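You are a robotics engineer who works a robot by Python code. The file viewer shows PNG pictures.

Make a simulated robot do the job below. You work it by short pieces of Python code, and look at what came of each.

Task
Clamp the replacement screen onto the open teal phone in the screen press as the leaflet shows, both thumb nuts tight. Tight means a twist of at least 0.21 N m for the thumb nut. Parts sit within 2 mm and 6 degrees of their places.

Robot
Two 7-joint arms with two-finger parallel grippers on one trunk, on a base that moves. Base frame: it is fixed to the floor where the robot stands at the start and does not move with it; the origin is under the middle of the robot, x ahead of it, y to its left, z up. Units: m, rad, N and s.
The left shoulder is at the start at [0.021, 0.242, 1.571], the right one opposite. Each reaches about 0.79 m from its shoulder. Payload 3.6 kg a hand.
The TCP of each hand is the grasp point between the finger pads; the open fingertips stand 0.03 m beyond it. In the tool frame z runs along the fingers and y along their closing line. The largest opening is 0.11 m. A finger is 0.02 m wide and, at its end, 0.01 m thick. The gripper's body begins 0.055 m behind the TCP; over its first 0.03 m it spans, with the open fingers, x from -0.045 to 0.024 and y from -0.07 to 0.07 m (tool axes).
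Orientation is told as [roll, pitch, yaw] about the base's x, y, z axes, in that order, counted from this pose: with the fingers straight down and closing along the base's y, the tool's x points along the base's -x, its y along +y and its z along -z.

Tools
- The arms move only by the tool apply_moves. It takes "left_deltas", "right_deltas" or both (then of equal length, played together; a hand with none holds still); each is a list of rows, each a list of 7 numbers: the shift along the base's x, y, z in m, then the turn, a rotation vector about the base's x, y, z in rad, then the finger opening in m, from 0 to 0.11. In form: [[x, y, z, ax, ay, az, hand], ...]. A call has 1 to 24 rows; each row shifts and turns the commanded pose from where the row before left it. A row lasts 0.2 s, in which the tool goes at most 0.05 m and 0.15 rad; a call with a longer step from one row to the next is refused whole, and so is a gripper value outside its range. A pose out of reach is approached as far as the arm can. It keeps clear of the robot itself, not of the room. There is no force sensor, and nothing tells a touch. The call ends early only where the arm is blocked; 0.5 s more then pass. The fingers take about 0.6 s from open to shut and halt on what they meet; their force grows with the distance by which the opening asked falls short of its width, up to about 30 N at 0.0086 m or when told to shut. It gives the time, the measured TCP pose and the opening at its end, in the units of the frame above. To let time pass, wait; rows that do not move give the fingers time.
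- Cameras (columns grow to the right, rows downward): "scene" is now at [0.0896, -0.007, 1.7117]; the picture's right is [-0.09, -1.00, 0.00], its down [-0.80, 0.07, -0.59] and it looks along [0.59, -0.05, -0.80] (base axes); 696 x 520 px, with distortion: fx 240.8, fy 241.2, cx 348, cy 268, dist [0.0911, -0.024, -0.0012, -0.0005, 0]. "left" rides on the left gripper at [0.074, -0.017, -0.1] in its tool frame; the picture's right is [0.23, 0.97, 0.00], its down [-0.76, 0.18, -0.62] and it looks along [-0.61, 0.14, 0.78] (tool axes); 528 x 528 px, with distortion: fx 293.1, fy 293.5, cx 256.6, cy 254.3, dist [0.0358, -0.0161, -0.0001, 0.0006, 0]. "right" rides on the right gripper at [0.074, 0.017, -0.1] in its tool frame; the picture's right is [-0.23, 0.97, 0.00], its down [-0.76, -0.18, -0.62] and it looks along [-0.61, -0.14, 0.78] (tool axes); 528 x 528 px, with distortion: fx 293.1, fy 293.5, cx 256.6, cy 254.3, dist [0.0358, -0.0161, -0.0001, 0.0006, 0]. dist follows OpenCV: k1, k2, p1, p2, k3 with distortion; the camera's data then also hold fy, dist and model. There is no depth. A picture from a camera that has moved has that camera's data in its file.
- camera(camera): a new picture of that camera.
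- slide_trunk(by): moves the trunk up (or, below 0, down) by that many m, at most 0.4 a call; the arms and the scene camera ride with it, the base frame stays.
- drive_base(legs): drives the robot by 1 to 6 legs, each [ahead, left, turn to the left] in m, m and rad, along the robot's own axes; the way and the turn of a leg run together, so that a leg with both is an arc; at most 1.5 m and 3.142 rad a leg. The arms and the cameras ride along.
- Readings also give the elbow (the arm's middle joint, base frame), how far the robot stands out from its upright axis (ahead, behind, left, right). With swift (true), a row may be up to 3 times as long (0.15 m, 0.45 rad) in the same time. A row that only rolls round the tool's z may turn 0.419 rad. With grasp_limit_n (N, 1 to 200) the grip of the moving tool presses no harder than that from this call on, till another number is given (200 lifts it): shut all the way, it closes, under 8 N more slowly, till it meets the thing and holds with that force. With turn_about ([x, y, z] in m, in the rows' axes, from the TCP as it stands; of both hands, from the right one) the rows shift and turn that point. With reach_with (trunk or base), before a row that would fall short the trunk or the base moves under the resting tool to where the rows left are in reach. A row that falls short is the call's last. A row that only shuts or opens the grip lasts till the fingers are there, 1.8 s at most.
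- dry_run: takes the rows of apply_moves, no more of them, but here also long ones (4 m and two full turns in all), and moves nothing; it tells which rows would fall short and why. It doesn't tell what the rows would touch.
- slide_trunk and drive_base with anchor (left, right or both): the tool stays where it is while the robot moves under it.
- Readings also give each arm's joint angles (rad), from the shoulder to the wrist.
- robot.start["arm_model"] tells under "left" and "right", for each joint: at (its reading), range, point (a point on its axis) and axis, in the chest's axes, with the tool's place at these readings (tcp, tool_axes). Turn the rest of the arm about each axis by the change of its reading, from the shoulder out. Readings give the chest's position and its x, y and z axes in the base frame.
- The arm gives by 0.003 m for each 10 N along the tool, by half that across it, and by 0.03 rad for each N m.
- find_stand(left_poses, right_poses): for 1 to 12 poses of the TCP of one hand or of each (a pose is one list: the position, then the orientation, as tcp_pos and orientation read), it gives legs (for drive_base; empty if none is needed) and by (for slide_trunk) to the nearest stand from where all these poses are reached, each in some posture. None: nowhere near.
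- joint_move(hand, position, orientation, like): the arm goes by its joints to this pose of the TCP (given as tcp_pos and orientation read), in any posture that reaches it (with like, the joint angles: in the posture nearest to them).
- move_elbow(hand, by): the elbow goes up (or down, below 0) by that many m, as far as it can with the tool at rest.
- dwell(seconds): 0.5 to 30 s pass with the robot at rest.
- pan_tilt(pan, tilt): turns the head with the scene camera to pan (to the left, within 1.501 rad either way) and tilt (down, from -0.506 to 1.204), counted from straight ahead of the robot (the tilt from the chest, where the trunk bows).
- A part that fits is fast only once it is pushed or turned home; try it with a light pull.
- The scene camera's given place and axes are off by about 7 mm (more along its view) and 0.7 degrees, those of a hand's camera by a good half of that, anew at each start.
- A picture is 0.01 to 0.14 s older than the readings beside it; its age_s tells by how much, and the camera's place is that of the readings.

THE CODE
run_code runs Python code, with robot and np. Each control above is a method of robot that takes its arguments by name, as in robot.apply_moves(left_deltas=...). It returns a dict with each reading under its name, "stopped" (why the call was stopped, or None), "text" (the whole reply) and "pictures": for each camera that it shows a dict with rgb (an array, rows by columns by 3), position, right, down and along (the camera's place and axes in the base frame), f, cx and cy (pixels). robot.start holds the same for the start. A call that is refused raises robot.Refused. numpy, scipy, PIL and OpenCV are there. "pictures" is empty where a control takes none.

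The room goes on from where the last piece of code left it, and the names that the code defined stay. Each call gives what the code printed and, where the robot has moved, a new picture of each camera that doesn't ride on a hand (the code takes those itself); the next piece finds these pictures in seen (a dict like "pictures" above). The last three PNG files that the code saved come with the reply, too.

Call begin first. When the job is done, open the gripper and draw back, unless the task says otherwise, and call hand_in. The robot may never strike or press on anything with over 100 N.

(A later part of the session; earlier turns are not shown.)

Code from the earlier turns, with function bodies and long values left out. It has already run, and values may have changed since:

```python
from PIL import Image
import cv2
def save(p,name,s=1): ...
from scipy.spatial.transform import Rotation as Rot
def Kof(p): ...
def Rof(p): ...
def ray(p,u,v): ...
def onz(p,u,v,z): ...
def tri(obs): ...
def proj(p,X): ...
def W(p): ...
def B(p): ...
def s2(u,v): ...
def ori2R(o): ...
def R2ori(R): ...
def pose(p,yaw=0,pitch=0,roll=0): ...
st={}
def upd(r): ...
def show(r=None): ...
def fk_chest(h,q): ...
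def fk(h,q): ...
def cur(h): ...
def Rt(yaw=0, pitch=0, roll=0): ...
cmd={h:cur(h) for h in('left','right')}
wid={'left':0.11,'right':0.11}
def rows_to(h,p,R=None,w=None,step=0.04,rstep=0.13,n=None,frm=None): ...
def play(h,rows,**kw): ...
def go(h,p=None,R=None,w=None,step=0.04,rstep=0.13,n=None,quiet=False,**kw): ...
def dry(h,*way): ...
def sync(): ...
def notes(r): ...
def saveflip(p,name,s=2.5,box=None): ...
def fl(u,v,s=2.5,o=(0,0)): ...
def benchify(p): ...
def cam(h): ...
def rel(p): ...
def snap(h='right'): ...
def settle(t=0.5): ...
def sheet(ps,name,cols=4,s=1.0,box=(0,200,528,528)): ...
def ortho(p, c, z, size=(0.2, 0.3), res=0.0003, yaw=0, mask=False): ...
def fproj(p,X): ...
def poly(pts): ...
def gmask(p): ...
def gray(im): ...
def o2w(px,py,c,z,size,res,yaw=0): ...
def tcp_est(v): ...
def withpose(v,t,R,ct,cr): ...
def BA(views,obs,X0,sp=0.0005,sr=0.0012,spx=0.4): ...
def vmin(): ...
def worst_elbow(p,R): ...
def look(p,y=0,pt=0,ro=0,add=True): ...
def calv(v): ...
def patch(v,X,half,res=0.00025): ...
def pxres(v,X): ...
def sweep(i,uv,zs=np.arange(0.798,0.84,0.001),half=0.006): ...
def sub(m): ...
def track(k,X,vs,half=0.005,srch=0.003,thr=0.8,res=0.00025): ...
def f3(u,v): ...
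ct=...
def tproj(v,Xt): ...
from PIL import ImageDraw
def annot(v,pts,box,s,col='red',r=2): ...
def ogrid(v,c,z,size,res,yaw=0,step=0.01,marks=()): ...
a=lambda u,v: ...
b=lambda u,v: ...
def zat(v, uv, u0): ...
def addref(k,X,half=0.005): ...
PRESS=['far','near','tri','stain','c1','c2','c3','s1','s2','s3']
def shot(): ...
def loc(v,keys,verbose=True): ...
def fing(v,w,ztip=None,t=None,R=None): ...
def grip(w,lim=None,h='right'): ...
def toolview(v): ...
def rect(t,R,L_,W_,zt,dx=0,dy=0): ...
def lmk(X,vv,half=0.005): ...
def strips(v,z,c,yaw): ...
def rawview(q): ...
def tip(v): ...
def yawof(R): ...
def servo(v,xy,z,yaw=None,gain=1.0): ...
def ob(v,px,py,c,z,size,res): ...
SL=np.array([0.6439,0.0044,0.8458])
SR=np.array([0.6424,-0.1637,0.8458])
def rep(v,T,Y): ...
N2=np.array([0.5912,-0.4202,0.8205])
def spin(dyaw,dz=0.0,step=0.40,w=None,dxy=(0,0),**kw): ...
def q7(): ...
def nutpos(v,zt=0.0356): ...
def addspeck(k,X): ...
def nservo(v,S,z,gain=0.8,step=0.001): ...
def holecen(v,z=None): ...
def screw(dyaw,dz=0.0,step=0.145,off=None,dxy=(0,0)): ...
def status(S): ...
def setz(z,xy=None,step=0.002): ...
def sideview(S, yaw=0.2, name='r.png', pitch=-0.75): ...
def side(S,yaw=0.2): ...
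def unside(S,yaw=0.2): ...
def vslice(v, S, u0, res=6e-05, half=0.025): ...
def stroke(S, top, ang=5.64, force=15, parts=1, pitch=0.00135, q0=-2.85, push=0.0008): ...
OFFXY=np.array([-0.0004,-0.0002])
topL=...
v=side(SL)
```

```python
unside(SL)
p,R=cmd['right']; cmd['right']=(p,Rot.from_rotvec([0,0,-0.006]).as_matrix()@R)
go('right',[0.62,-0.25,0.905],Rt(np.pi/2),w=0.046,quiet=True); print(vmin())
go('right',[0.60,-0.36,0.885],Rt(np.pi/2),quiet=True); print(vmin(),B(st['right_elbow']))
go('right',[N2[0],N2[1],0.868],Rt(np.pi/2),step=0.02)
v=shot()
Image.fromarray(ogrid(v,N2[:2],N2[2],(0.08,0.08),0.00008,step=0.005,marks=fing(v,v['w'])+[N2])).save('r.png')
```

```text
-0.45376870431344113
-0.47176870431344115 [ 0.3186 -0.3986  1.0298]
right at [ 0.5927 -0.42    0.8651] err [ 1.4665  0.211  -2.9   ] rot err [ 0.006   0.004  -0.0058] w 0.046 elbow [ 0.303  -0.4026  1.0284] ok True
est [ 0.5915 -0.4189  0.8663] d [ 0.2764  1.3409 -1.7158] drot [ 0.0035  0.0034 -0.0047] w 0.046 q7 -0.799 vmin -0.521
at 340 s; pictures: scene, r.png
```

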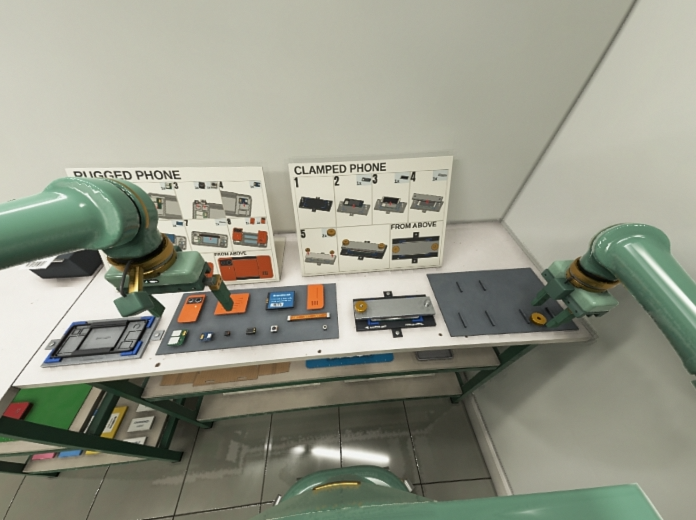

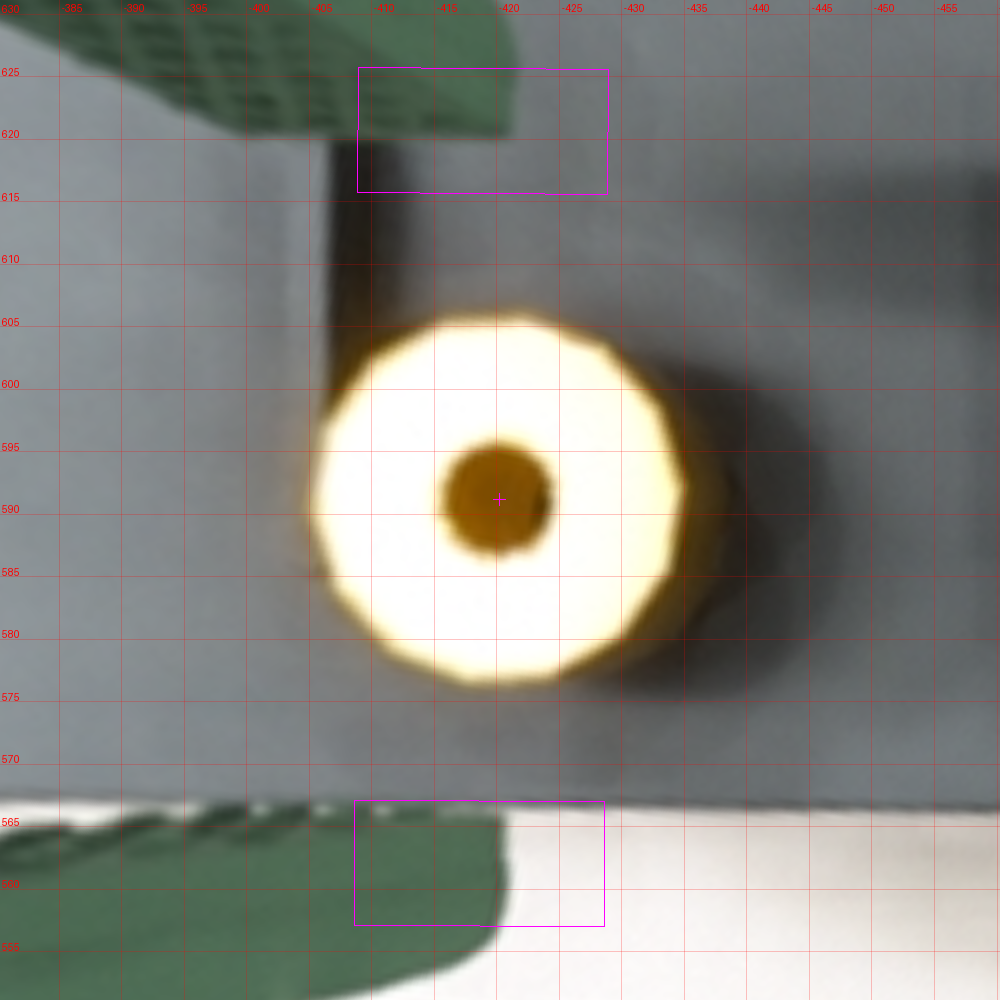

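```python
p,R=cmd['right']; cmd['right']=(p+[0.0002,0.0008,-0.0017],R)
go('right',[N2[0],N2[1]-0.0004,0.841],Rt(np.pi/2+0.03),w=0.042,step=0.006)
v=shot()
grip(0.0,20)
v=shot(); M0=v
go('right',[N2[0],N2[1],0.86],step=0.006,quiet=True)
go('right',[0.605,-0.39,0.90],step=0.015)
v=shot(); M1=v
zn=0.8205-M0['est'][0][2]; print(zn,holecen(M1))
Image.fromarray(np.hstack([ogrid(toolview(g),(0,0),zn,(0.05,0.05),0.00007,step=0.005) for g in (M0,M1)])).save('r.png')
```

```text
right at [ 0.5921 -0.4213  0.839 ] err [ 0.9053 -0.6755 -2.    ] rot err [ 0.0028  0.0071 -0.0108] w 0.0423 elbow [ 0.3075 -0.3917  1.0149] ok True
est [ 0.5911 -0.4207  0.8397] d [-0.0926 -0.0525 -1.2958] drot [ 0.006   0.007  -0.0088] w 0.0423 q7 -0.908 vmin -0.523
width 0.0273
est [ 0.5909 -0.4208  0.8398] d [-0.3237 -0.2471 -1.176 ] drot [ 0.0052  0.0003 -0.0028] w 0.0273 q7 -0.918 vmin -0.523
right at [ 0.6059 -0.3902  0.8988] err [ 0.8617 -0.1832 -1.2   ] rot err [ 0.004   0.0001 -0.0018] w 0.0273 elbow [ 0.3206 -0.4056  1.0364] ok True
est [ 0.605  -0.3897  0.8987] d [ 0.0268  0.2527 -1.3429] drot [ 0.006   0.0003 -0.0023] w 0.0273 q7 -0.637 vmin -0.492
-0.019323965063828608 [-0.0238  0.2309  8.8619]
at 347 s; pictures: scene, r.png
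```

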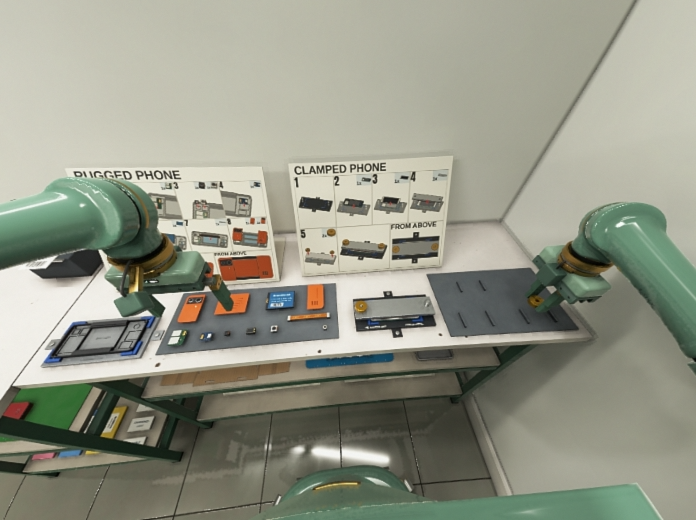

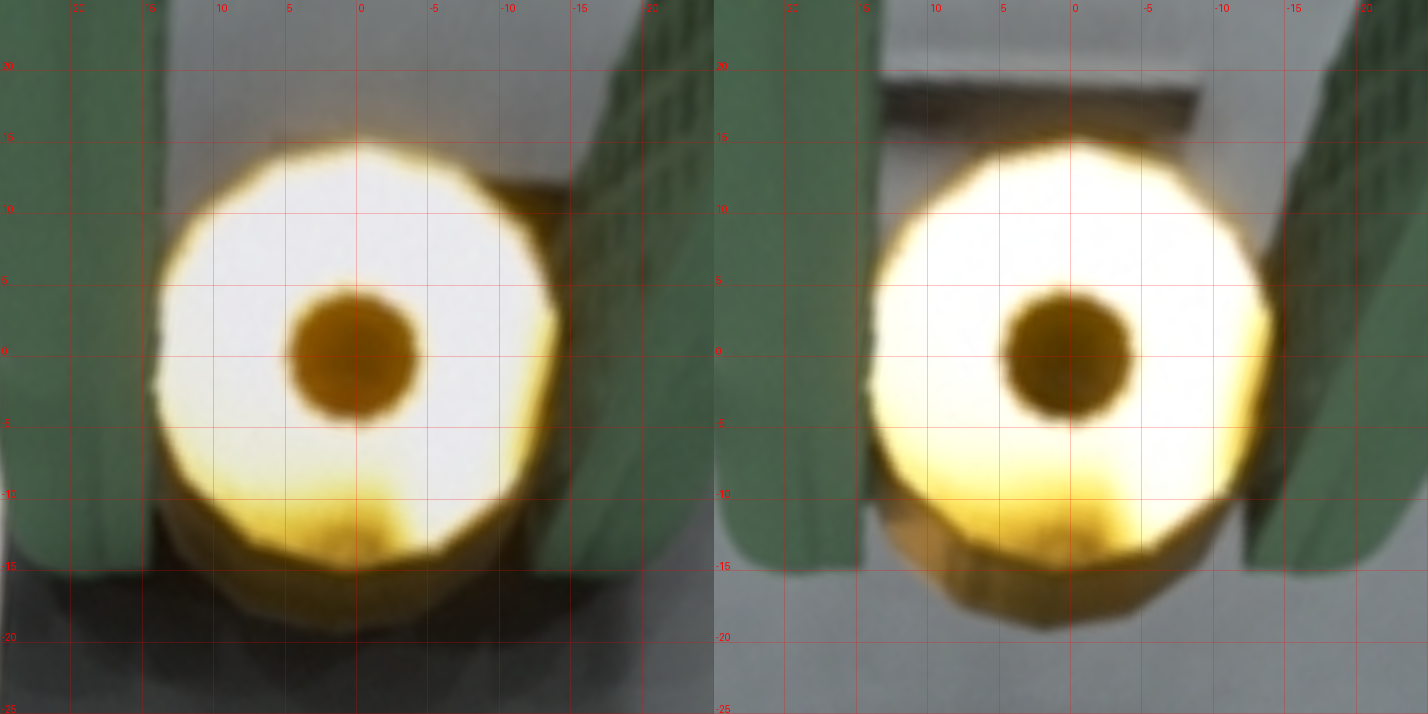

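```python
NO=np.array([0.0,0.0002]); NZ=0.0343
def nutpos(v,zt=None): return v['est'][0]+v['est'][1]@np.array([NO[0],NO[1],NZ if zt is None else zt])
go('right',[SR[0],SR[1],0.902],Rt(np.pi/2),step=0.025); print(q7())
spin(q7()+2.75); setz(0.887,step=0.005)
v=status(SR)
v=nservo(v,SR,0.884)
v=nservo(v,SR,0.8825,0.7)
saveflip(v,'r2.png',3,(0,200,528,528))
```

```text
right at [ 0.6429 -0.163   0.9018] err [ 0.5321  0.657  -0.2   ] rot err [ 0.002   0.005  -0.0018] w 0.0273 elbow [ 0.4157 -0.3256  1.0164] ok True
0.073
q7 -2.793 cmdz 0.8870 z 0.8865 lag -0.45 nut [-0.0809 -0.5922  6.4492] dxy [-0.3895 -0.3646] drot [-0.0048 -0.0035 -0.0068] w 0.0273 hole [-0.0888  0.0723  7.986 ]
est [ 0.6426 -0.1641  0.8839] d [ 0.1485 -0.9095 -0.0767] drot [-0.0048 -0.0033 -0.0059] w 0.0273 q7 -2.803 vmin -0.39
   cmd z 0.884 tcp z 0.8838 lag -0.2 nut err [ 0.3979 -0.0876  3.7018]
est [ 0.6433 -0.1636  0.8816] d [ 1.1031 -0.4265 -0.9069] drot [-0.0042 -0.0038 -0.0061] w 0.0273 q7 -2.812 vmin -0.389
   cmd z 0.8825 tcp z 0.8818 lag -0.72 nut err [ 0.478  -0.03    1.6773]
at 356 s; pictures: scene, r2.png
```

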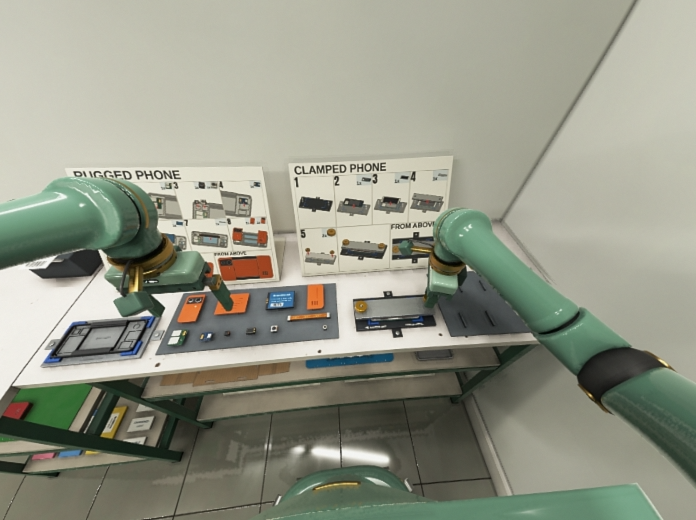

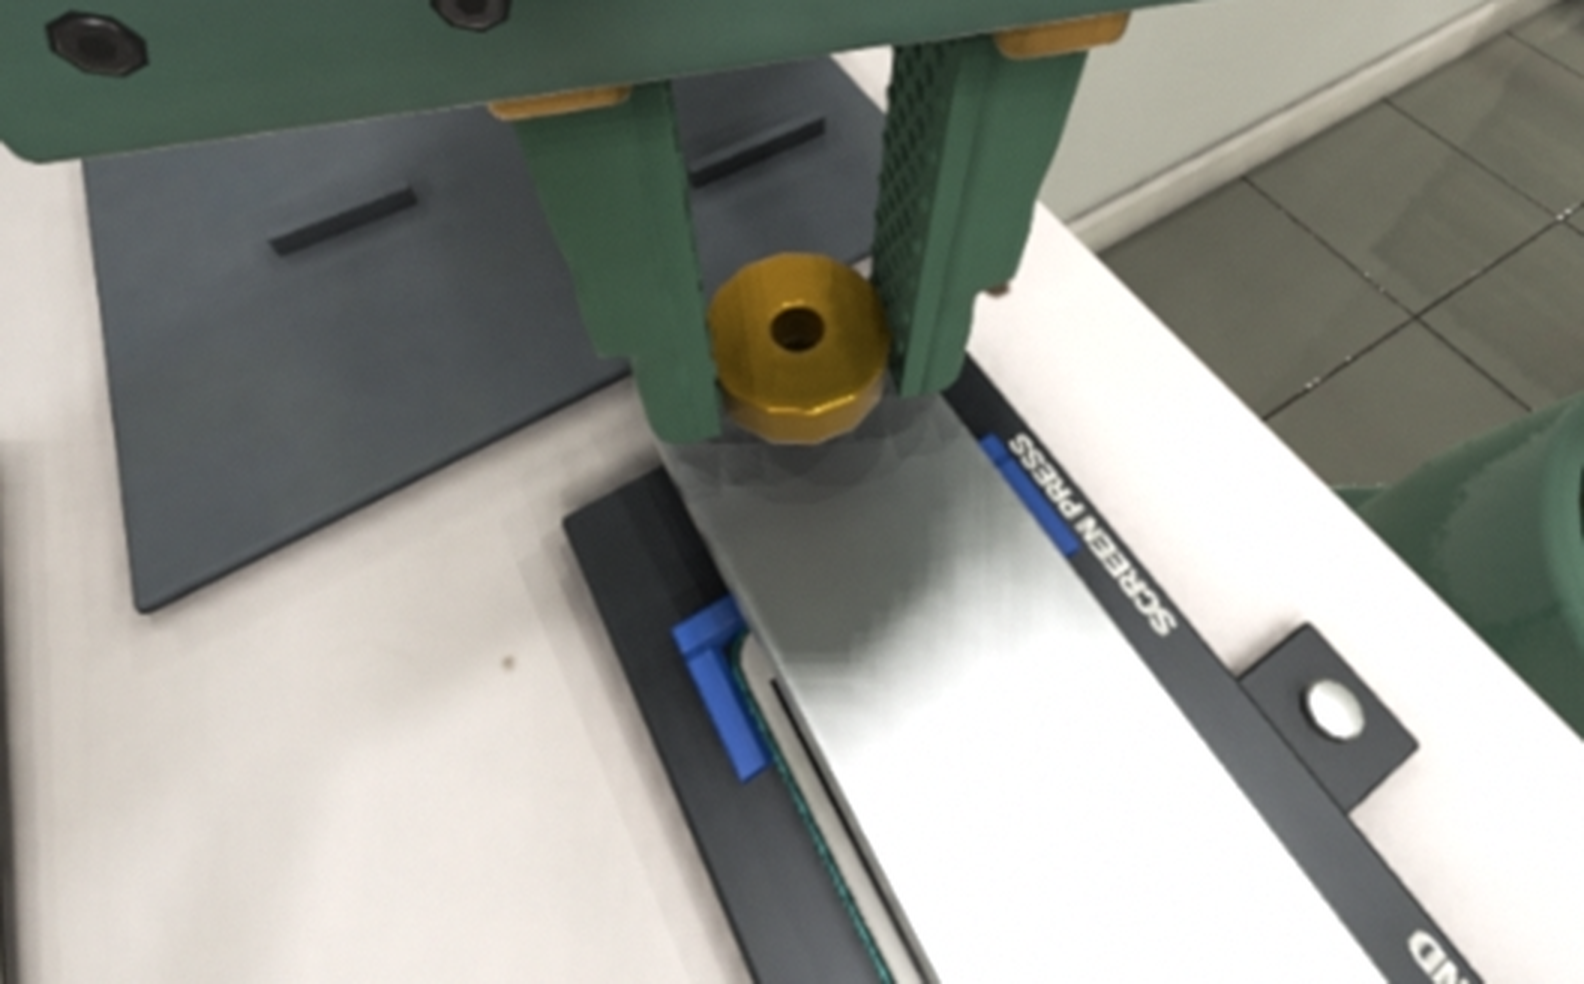

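```python
v=nservo(v,SR,0.881,0.8)
z=0.881
while z>0.8655:
    z-=0.002 if z>0.872 else 0.001
    v=nservo(v,SR,z,0.3)
    if v['est'][0][2]-z>0.0025: break
print(holecen(v),q7()); saveflip(v,'r2.png',4,(150,240,400,420))
```

```text
est [ 0.6414 -0.164   0.8806] d [-0.4018 -0.8582 -0.4475] drot [-0.0048 -0.0043 -0.0068] w 0.0273 q7 -2.817 vmin -0.388
   cmd z 0.881 tcp z 0.8804 lag -0.63 nut err [0.1508 0.0095 0.2763]
est [ 0.6424 -0.1634  0.8791] d [ 0.5993 -0.241   0.0747] drot [-0.0034 -0.0034 -0.0066] w 0.0273 q7 -2.826 vmin -0.387
   cmd z 0.879 tcp z 0.8787 lag -0.33 nut err [ 0.5465  0.1144 -1.433 ]
est [ 0.6412 -0.1629  0.8765] d [-0.4204  0.2822 -0.5329] drot [-0.0033 -0.0036 -0.0074] w 0.0273 q7 -2.831 vmin -0.387
   cmd z 0.877 tcp z 0.8761 lag -0.85 nut err [-0.5189  0.2627 -3.9536]
est [ 0.6408 -0.1628  0.8746] d [-0.9992  0.473  -0.4162] drot [-0.0039 -0.0038 -0.0063] w 0.0273 q7 -2.841 vmin -0.386
   cmd z 0.875 tcp z 0.8743 lag -0.67 nut err [-0.0657  0.195  -5.7706]
est [ 0.6418 -0.1636  0.8717] d [ 0.063  -0.3181 -1.2662] drot [-0.0039 -0.0038 -0.0075] w 0.0273 q7 -2.85 vmin -0.385
   cmd z 0.873 tcp z 0.8718 lag -1.16 nut err [-0.2405  0.181  -8.2573]
est [ 0.6423 -0.1637  0.8699] d [ 0.4291 -0.284  -1.132 ] drot [-0.003  -0.003  -0.0069] w 0.0273 q7 -2.864 vmin -0.384
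   cmd z 0.871 tcp z 0.8697 lag -1.28 nut err [  0.1055   0.0783 -10.3746]
est [ 0.6423 -0.1637  0.8699] d [ 0.4586 -0.2768 -0.1325] drot [-0.0043 -0.0027 -0.007 ] w 0.0273 q7 -2.864 vmin -0.384
   cmd z 0.87 tcp z 0.8697 lag -0.26 nut err [  0.1111   0.1097 -10.3632]
est [ 0.6422 -0.1637  0.8699] d [ 0.4506 -0.2333  0.8692] drot [-0.0044 -0.0027 -0.0069] w 0.0273 q7 -2.864 vmin -0.384
   cmd z 0.869 tcp z 0.8697 lag 0.69 nut err [  0.1066   0.1021 -10.4072]
est [ 0.6422 -0.1637  0.8699] d [ 0.487  -0.2038  1.8681] drot [-0.0044 -0.0028 -0.0069] w 0.0273 q7 -2.866 vmin -0.384
   cmd z 0.868 tcp z 0.8697 lag 1.69 nut err [  0.1112   0.0979 -10.4129]
est [ 0.6422 -0.1637  0.8699] d [ 0.524  -0.1762  2.8679] drot [-0.0044 -0.0029 -0.0069] w 0.0273 q7 -2.868 vmin -0.384
   cmd z 0.867 tcp z 0.8697 lag 2.67 nut err [  0.117    0.0937 -10.4293]
[0.152  0.0051 7.6414] -2.868
at 369 s; pictures: scene, r2.png
```

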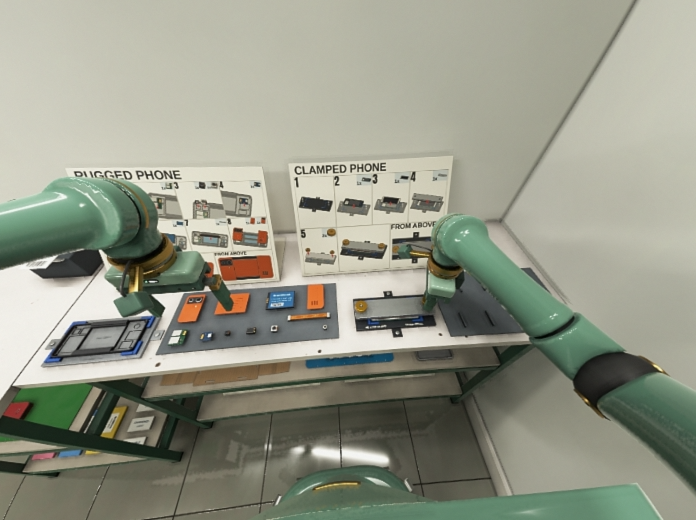

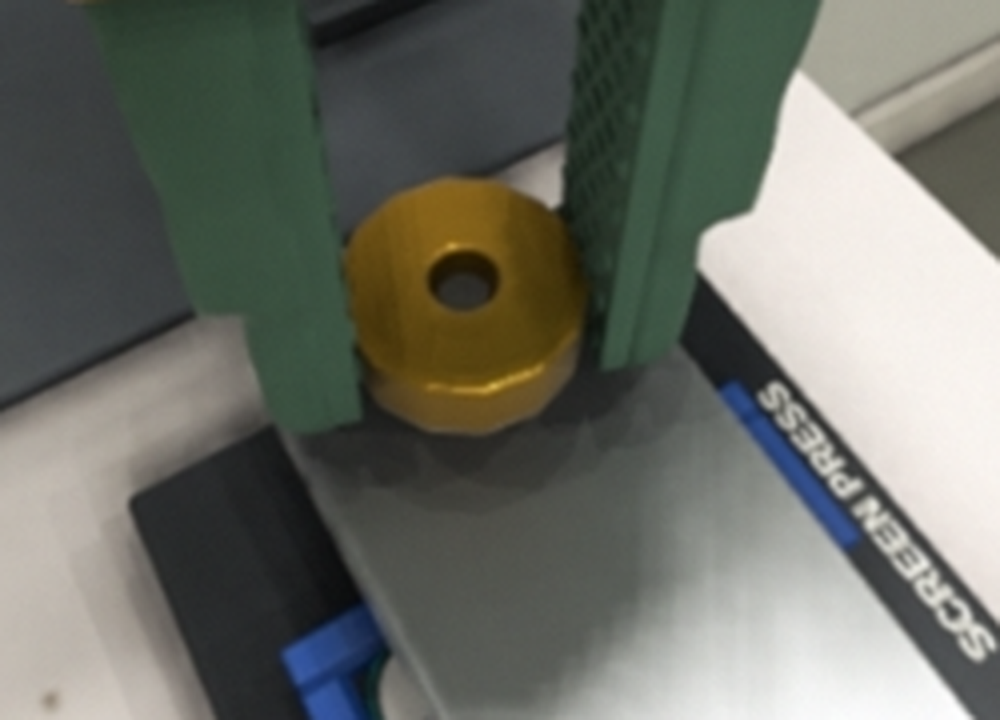

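```python
for i in range(3):
    ok=screw(-1.88,-0.0002); v=status(SR)
    if not ok: break
z0=v['est'][0][2]
setz(z0+0.0032,step=0.0015); v=status(SR); print('rise under pull',(v['est'][0][2]-z0)*1000)
setz(z0); v=status(SR)
```

```text
q7 -1.000 cmdz 0.8668 z 0.8687 lag 1.91 nut [  0.0178  -0.1448 -11.3923] dxy [ 0.5664 -0.2137] drot [-0.0024  0.0015 -0.0027] w 0.0273 hole [-0.6256 -0.0415  7.9613]
q7 0.873 cmdz 0.8666 z 0.8684 lag 1.76 nut [ -0.0445  -0.012  -11.7351] dxy [ 0.5484 -0.2121] drot [ 0.0014  0.0028 -0.0061] w 0.0273 hole [-1.2801  0.1421 10.3338]
q7 2.751 cmdz 0.8664 z 0.8682 lag 1.84 nut [  0.2923   0.2011 -11.8557] dxy [0.7099 0.1392] drot [-0.0026 -0.0023 -0.006 ] w 0.0273 hole [-0.8338 -0.213   8.6885]
q7 2.758 cmdz 0.8714 z 0.8682 lag -3.27 nut [  0.3105   0.1969 -11.9218] dxy [0.815  0.1283] drot [-0.0024  0.0002 -0.007 ] w 0.0273 hole [-0.7378 -0.2543  8.572 ]
rise under pull -0.06552922671876349
q7 2.754 cmdz 0.8682 z 0.8682 lag -0.08 nut [  0.3219   0.2038 -11.9385] dxy [0.8257 0.1382] drot [-0.0025  0.0002 -0.007 ] w 0.0273 hole [-0.7493 -0.2656  8.5838]
at 382 s; pictures: scene
```

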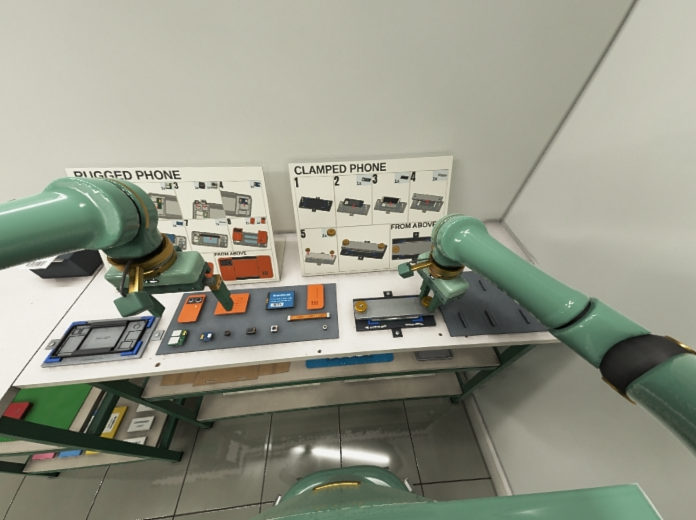

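```python
grip(0.044)
topR=0.8487; OFFXY=np.array([-0.0005,0.0001])
for k in range(2):
    o=stroke(SR,topR+0.001); dz=o[-1]['est'][0][2]-o[0]['est'][0][2]; print('advance',dz*1000); topR-=0.0012
    grip(0.044)
v=status(SR); Image.fromarray(ogrid(v,SR[:2],topR,(0.05,0.05),0.00007,step=0.005,marks=[SR])).save('r2.png')
setz(0.905,step=0.01); spin(0.2-yawof(cmd['right'][1]))
v=side(SR); Image.fromarray(np.hstack([vslice(v,SR,SR[0]-0.0147),vslice(v,SR,SR[0])])).save('r.png'); print(vmin())
```

```text
width 0.0444
width 0.0282
q7 -2.817 cmdz 0.8694 z 0.8688 lag -0.61 nut [  0.1443   0.1205 -11.3083] dxy [0.4447 0.2484] drot [-0.0046 -0.0004 -0.0092] w 0.0282 hole [-0.1247 -0.8973  7.5213]
q7 2.796 cmdz 0.8674 z 0.8677 lag 0.27 nut [  0.2112   0.2114 -12.4409] dxy [0.4604 0.0782] drot [-0.0006 -0.0017 -0.0122] w 0.0273 hole [-0.8813  0.065  11.5564]
advance -1.1322049367756826
width 0.0444
width 0.0284
q7 -2.840 cmdz 0.8682 z 0.8664 lag -1.84 nut [  0.3124   0.3585 -13.7404] dxy [0.4945 0.2399] drot [ 0.0027 -0.0038 -0.013 ] w 0.0284 hole [-1.0486 -0.1106 11.6283]
q7 2.782 cmdz 0.8662 z 0.8648 lag -1.43 nut [  0.5395  -0.7468 -15.3376] dxy [ 0.7349 -0.7955] drot [-0.003  -0.0033 -0.0131] w 0.0271 hole [ 0.0077  0.0318 12.6005]
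advance -1.5971406291773738
width 0.0442
q7 2.779 cmdz 0.8662 z 0.8622 lag -3.94 nut [  1.0459   0.269  -17.8497] dxy [1.2927 0.2038] drot [-0.0026 -0.0018 -0.0134] w 0.0442 hole [-0.6074  0.3443 12.3973]
every row is in reach (np.float64(-0.5061934954306047), np.float64(0.3038599701101295))
right at [ 0.5939 -0.1699  0.8754] err [ 1.5417 -0.1977 -4.6   ] rot err [ 0.0124 -0.0017 -0.0005] w 0.1095 elbow [ 0.2087 -0.3434  0.9675] ok True
est [ 0.594  -0.1696  0.8757] d [ 1.5782  0.1343 -4.2806] drot [ 0.0118 -0.0001 -0.0009] w 0.1095 q7 0.782 vmin -0.421
loc n 7 tcp [ 0.5945 -0.1695  0.8758] shift [0.4862 0.1025 0.0733] rms px 0.35
-0.4207687043134411
at 423 s; pictures: scene, r2.png, r.png
```

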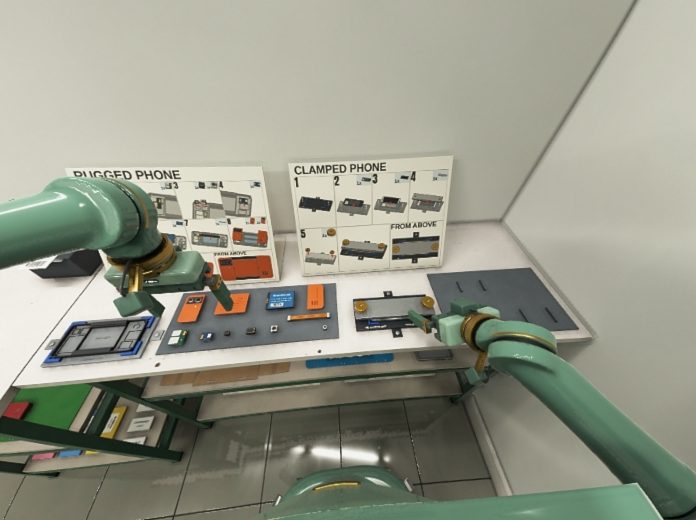

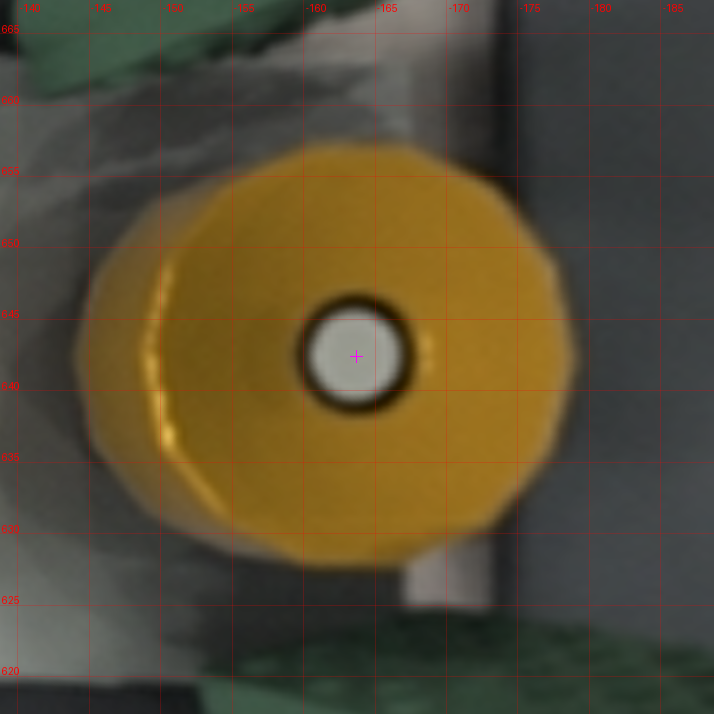

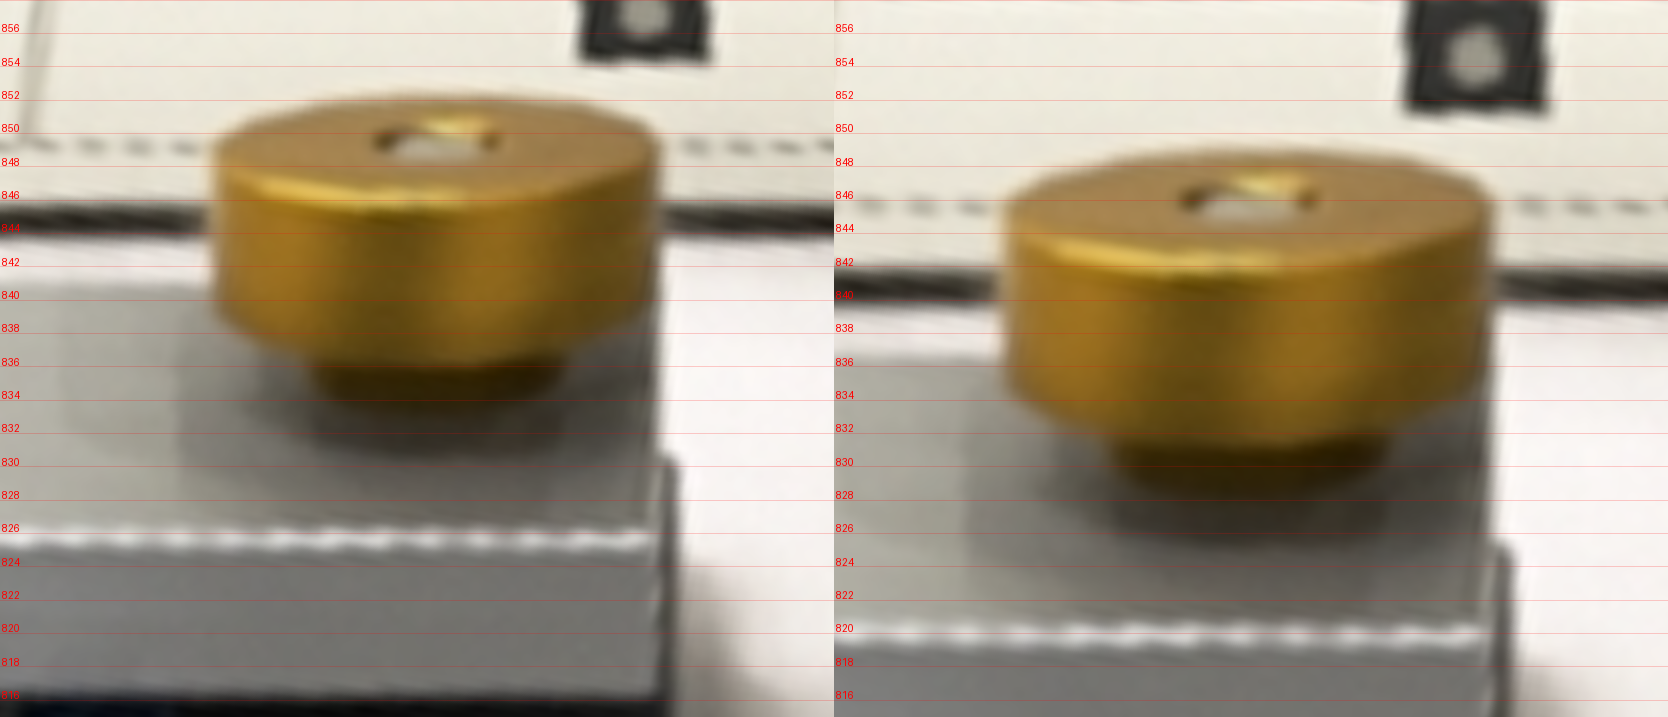

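```python
def look0():
    settle(); v=snap(); v['raw']={k:v[k] for k in('position','right','down','along')}; v['est']=tcp_est(v); return loc(calv(v),PRESS,False)
def resync(rot=True):
    v=look0(); p,R=cmd['right']; dr=Rot.from_matrix(v['est'][1]@R.T).as_rotvec(); print('resync',(v['est'][0]-p)*1000,dr)
    cmd['right']=(v['est'][0].copy(),Rot.from_rotvec([0,0,dr[2]]).as_matrix()@R if rot else R); return v
def nutphase(v,top):
    # phase of the 14 corners relative to the hand, from the far arc of the top face
    tv=toolview(v); z=top-v['est'][0][2]; c=v['est'][1].T@(np.array([*CURS[:2],top])-v['est'][0]); c=np.array([-c[0],c[1]])
    th=np.linspace(-1.0,1.0,161); rr=np.linspace(0.012,0.018,61); T,Rr=np.meshgrid(th,rr,indexing='ij')
    X=np.stack([c[0]+Rr*np.cos(T),c[1]+Rr*np.sin(T),np.full_like(T,z)],-1).reshape(-1,3)
    uv=fproj(tv,X).reshape(*T.shape,2).astype(np.float32); im=cv2.remap(v['rgb'],uv[...,0],uv[...,1],cv2.INTER_CUBIC).astype(float)
    g=im[...,2]+0.0; s=(im[...,0]-im[...,2]); e=np.abs(np.gradient(s,axis=1))+np.abs(np.gradient(g,axis=1)); e=e**3
    r=(e*rr).sum(1)/e.sum(1)
    A=np.stack([np.ones_like(th),np.cos(th),np.sin(th),np.cos(14*th),np.sin(14*th)],1); k=np.linalg.lstsq(A,r,rcond=None)[0]
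    return np.arctan2(k[4],k[3])/14, np.hypot(k[3],k[4])*1000
def tstat(top):
    v=look0(); dr=Rot.from_matrix(v['est'][1]@v['cmd'][1].T).as_rotvec(); ph,am=nutphase(v,top)
    print('turned %.2f q7 %.3f yawlag %.4f (read %.4f) z %.4f zlag %.2f w %.4f phase %.3f amp %.2f'%(TURN[0],q7(),dr[2],Rot.from_matrix(v['tcp'][1]@v['cmd'][1].T).as_rotvec()[2],v['est'][0][2],(v['est'][0][2]-v['cmd'][0][2])*1000,v['w'],ph,am),'dxy',(v['est'][0]-v['cmd'][0])[:2]*1000); v['lag']=dr[2]; v['ph']=ph
    return v
TURN=[0.0]
def engage(S,top,force,q0=-2.85):
    global CURS; CURS=S; TURN[0]=0
    go('right',w=0.044,quiet=True); spin(q7()-q0); setz(top+0.028,S[:2],step=0.008); resync()
    setz(top+0.0205,S[:2],step=0.003); resync(); setz(top+0.0205,S[:2])
    if abs(q7()-q0)>0.08: spin(q7()-q0)
    grip(0.0,force); settle(0.5); return tstat(top)
def turn(a,top,dz=None):
    ok=screw(-a,-0.00125*a/(2*np.pi) if dz is None else dz,off=np.zeros(2),step=0.1); TURN[0]+=a; v=tstat(top); v['ok']=ok; return v
unside(SR); resync(); 
lg=[engage(SR,0.846,5)]
for a in (1.0,1.0,0.6,0.5,0.4,0.4,0.4):
    lg.append(turn(a,0.846-0.0002*TURN[0]))
sheet(lg,'r.png',4,3,(200,270,330,370))
```

```text
resync [ 1.7271  0.7353 -4.2249] [ 0.0082 -0.0019 -0.0097]
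resync [-0.9947 -0.2075  0.3378] [-0.0023 -0.0037 -0.0015]
resync [ 0.2108 -0.1346 -0.855 ] [-0.0025 -0.0032  0.0003]
width 0.0286
turned 0.00 q7 -2.845 yawlag -0.0012 (read 0.0001) z 0.8670 zlag 0.55 w 0.0286 phase -0.114 amp 0.18 dxy [-0.3263 -0.0093]
turned 1.00 q7 -1.854 yawlag -0.0000 (read 0.0011) z 0.8673 zlag 1.05 w 0.0277 phase 0.018 amp 0.46 dxy [ 0.2425 -0.315 ]
turned 2.00 q7 -0.852 yawlag -0.0054 (read -0.0051) z 0.8668 zlag 0.75 w 0.0277 phase 0.076 amp 0.10 dxy [-0.1187  0.1219]
turned 2.60 q7 -0.255 yawlag 0.0002 (read -0.0001) z 0.8669 zlag 0.96 w 0.0277 phase 0.023 amp 0.14 dxy [0.4803 0.3161]
turned 3.10 q7 0.236 yawlag 0.0008 (read 0.0009) z 0.8665 zlag 0.66 w 0.0277 phase 0.020 amp 0.20 dxy [0.5011 0.1848]
turned 3.50 q7 0.639 yawlag -0.0016 (read -0.0031) z 0.8667 zlag 0.86 w 0.0277 phase 0.040 amp 0.16 dxy [0.6099 0.3375]
turned 3.90 q7 1.033 yawlag 0.0017 (read 0.0029) z 0.8668 zlag 1.06 w 0.0277 phase 0.071 amp 0.16 dxy [ 0.556 -0.045]
turned 4.30 q7 1.433 yawlag -0.0034 (read -0.0041) z 0.8666 zlag 0.91 w 0.0277 phase 0.139 amp 0.26 dxy [ 0.9496 -0.0451]
at 454 s; pictures: scene, r.png
```

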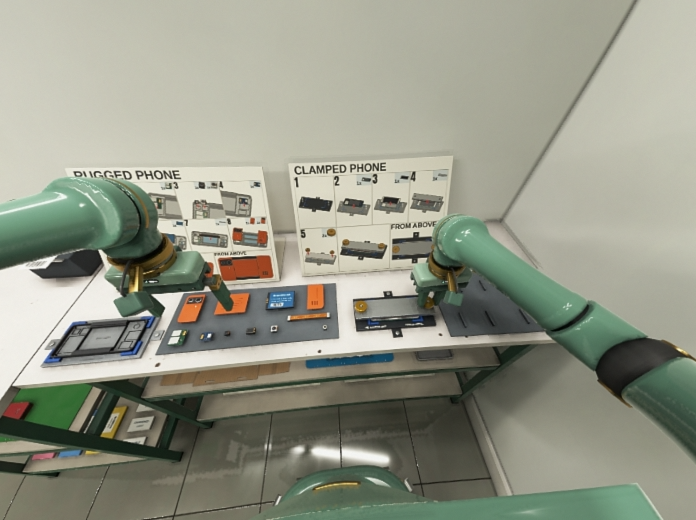

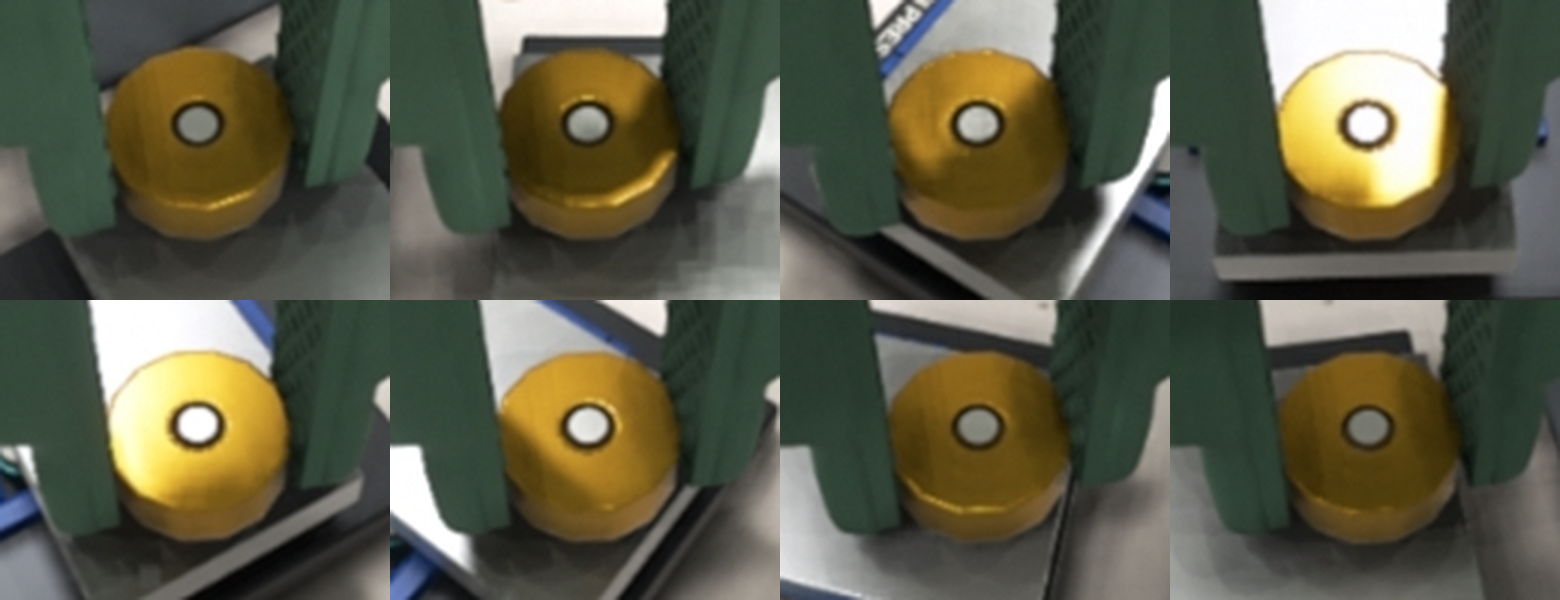

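```python
lg=[]
for i in range(7):
    v=turn(0.2,0.845,dz=0); lg.append(v)
    if v['w']>0.0282 or not v['ok']: break
sheet(lg,'r.png',4,3,(200,270,330,370))
```

```text
turned 4.50 q7 1.635 yawlag -0.0065 (read -0.0071) z 0.8667 zlag 1.08 w 0.0277 phase 0.027 amp 0.09 dxy [ 0.869  -0.1905]
turned 4.70 q7 1.831 yawlag -0.0017 (read -0.0021) z 0.8668 zlag 1.16 w 0.0277 phase 0.061 amp 0.05 dxy [ 0.7042 -0.2499]
turned 4.90 q7 2.028 yawlag 0.0020 (read 0.0029) z 0.8667 zlag 1.09 w 0.0277 phase 0.083 amp 0.11 dxy [ 0.7247 -0.3139]
turned 5.10 q7 2.231 yawlag 0.0014 (read 0.0019) z 0.8667 zlag 1.09 w 0.0277 phase 0.057 amp 0.14 dxy [ 0.5622 -0.4153]
turned 5.30 q7 2.429 yawlag 0.0016 (read 0.0009) z 0.8668 zlag 1.18 w 0.0277 phase 0.063 amp 0.08 dxy [ 0.4168 -0.4745]
turned 5.50 q7 2.632 yawlag -0.0009 (read -0.0011) z 0.8668 zlag 1.11 w 0.0277 phase 0.063 amp 0.11 dxy [ 0.4623 -0.6232]
turned 5.70 q7 2.836 yawlag -0.0017 (read -0.0021) z 0.8672 zlag 1.51 w 0.0277 phase 0.087 amp 0.14 dxy [ 0.3492 -0.4152]
at 463 s; pictures: scene, r.png
```

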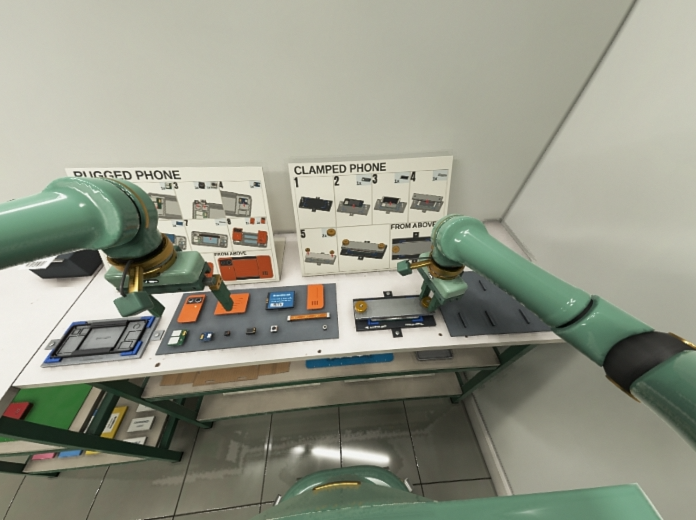

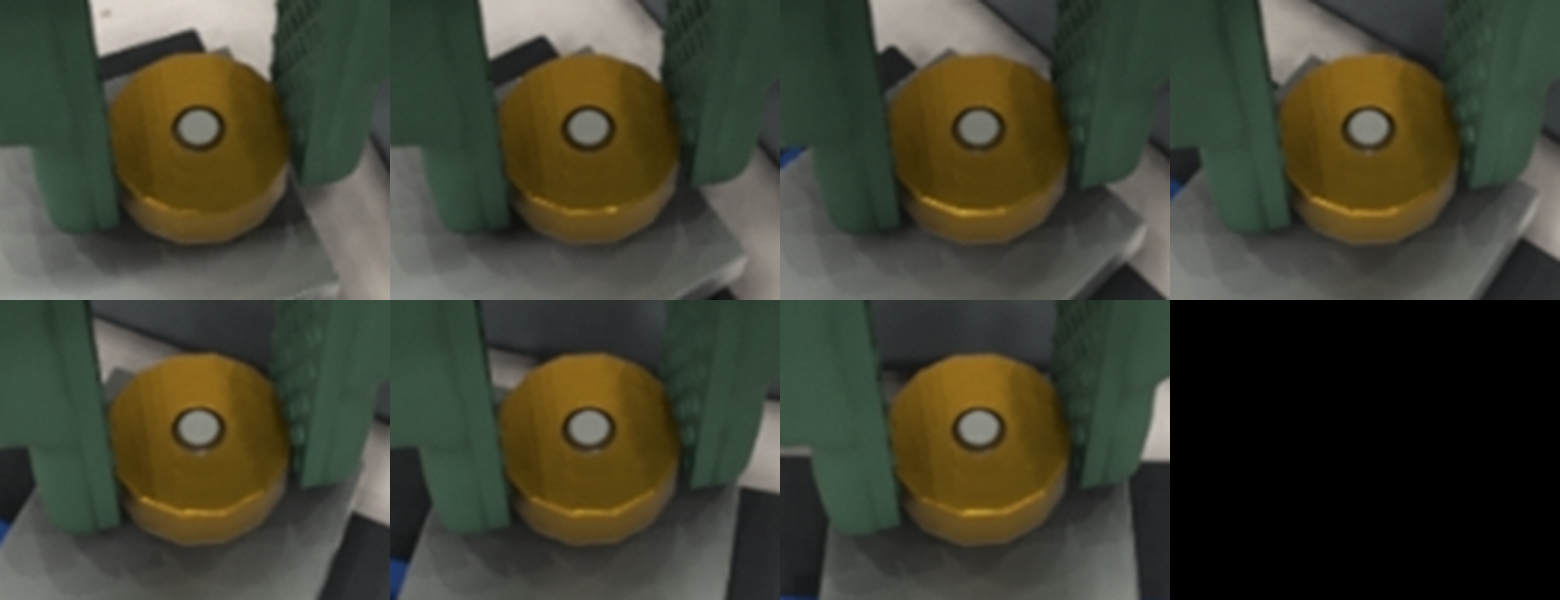

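```python
def leave(z=0.885):
    grip(0.044); setz(z,step=0.008)
def travel(S,z=0.885):
    if q7()>1.5: spin(q7()-0.5)
    if q7()<-1.5: spin(q7()+0.5)
    go('right',[S[0],S[1],z],step=0.025,quiet=True)
leave(); travel(SL)
lg=[engage(SL,0.846,5)]
for a in (1.2,1.2,1.0,0.7,0.4,0.4,0.4,0.35):
    v=turn(a,0.846-0.0002*TURN[0]); lg.append(v)
    if (v['w']>0.0282 and TURN[0]>1.5) or not v['ok']: break
sheet(lg,'r.png',4,3,(200,270,330,370))
```

```text
width 0.0435
resync [0.5087 1.4963 2.2255] [-0.0067 -0.0013 -0.004 ]
resync [ 0.2562 -0.7267 -0.0782] [-0.0064 -0.0012 -0.0002]
width 0.0291
turned 0.00 q7 -2.854 yawlag -0.0002 (read 0.0002) z 0.8663 zlag -0.21 w 0.0291 phase 0.214 amp 0.15 dxy [-0.4284 -0.2521]
turned 1.20 q7 -1.642 yawlag 0.0003 (read 0.0012) z 0.8660 zlag -0.31 w 0.0278 phase -0.108 amp 0.28 dxy [-0.8662  0.0837]
turned 2.40 q7 -0.449 yawlag 0.0001 (read 0.0010) z 0.8663 zlag 0.25 w 0.0277 phase -0.040 amp 0.14 dxy [-0.2821  0.4865]
turned 3.40 q7 0.550 yawlag 0.0008 (read 0.0000) z 0.8656 zlag -0.26 w 0.0278 phase -0.024 amp 0.21 dxy [0.0669 0.1202]
turned 4.10 q7 1.243 yawlag 0.0037 (read 0.0030) z 0.8656 zlag -0.06 w 0.0277 phase -0.022 amp 0.14 dxy [0.0177 0.0899]
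turned 4.50 q7 1.639 yawlag 0.0016 (read 0.0010) z 0.8657 zlag 0.13 w 0.0278 phase -0.008 amp 0.25 dxy [-0.1947 -0.0156]
turned 4.90 q7 2.032 yawlag 0.0031 (read 0.0020) z 0.8661 zlag 0.58 w 0.0278 phase -0.024 amp 0.13 dxy [-0.0552  0.1152]
turned 5.30 q7 2.436 yawlag 0.0009 (read 0.0000) z 0.8663 zlag 0.90 w 0.0277 phase -0.077 amp 0.13 dxy [0.1105 0.2282]
turned 5.65 q7 2.784 yawlag 0.0035 (read 0.0030) z 0.8661 zlag 0.70 w 0.0278 phase -0.019 amp 0.07 dxy [-0.1385  0.2046]
at 497 s; pictures: scene, r.png
```

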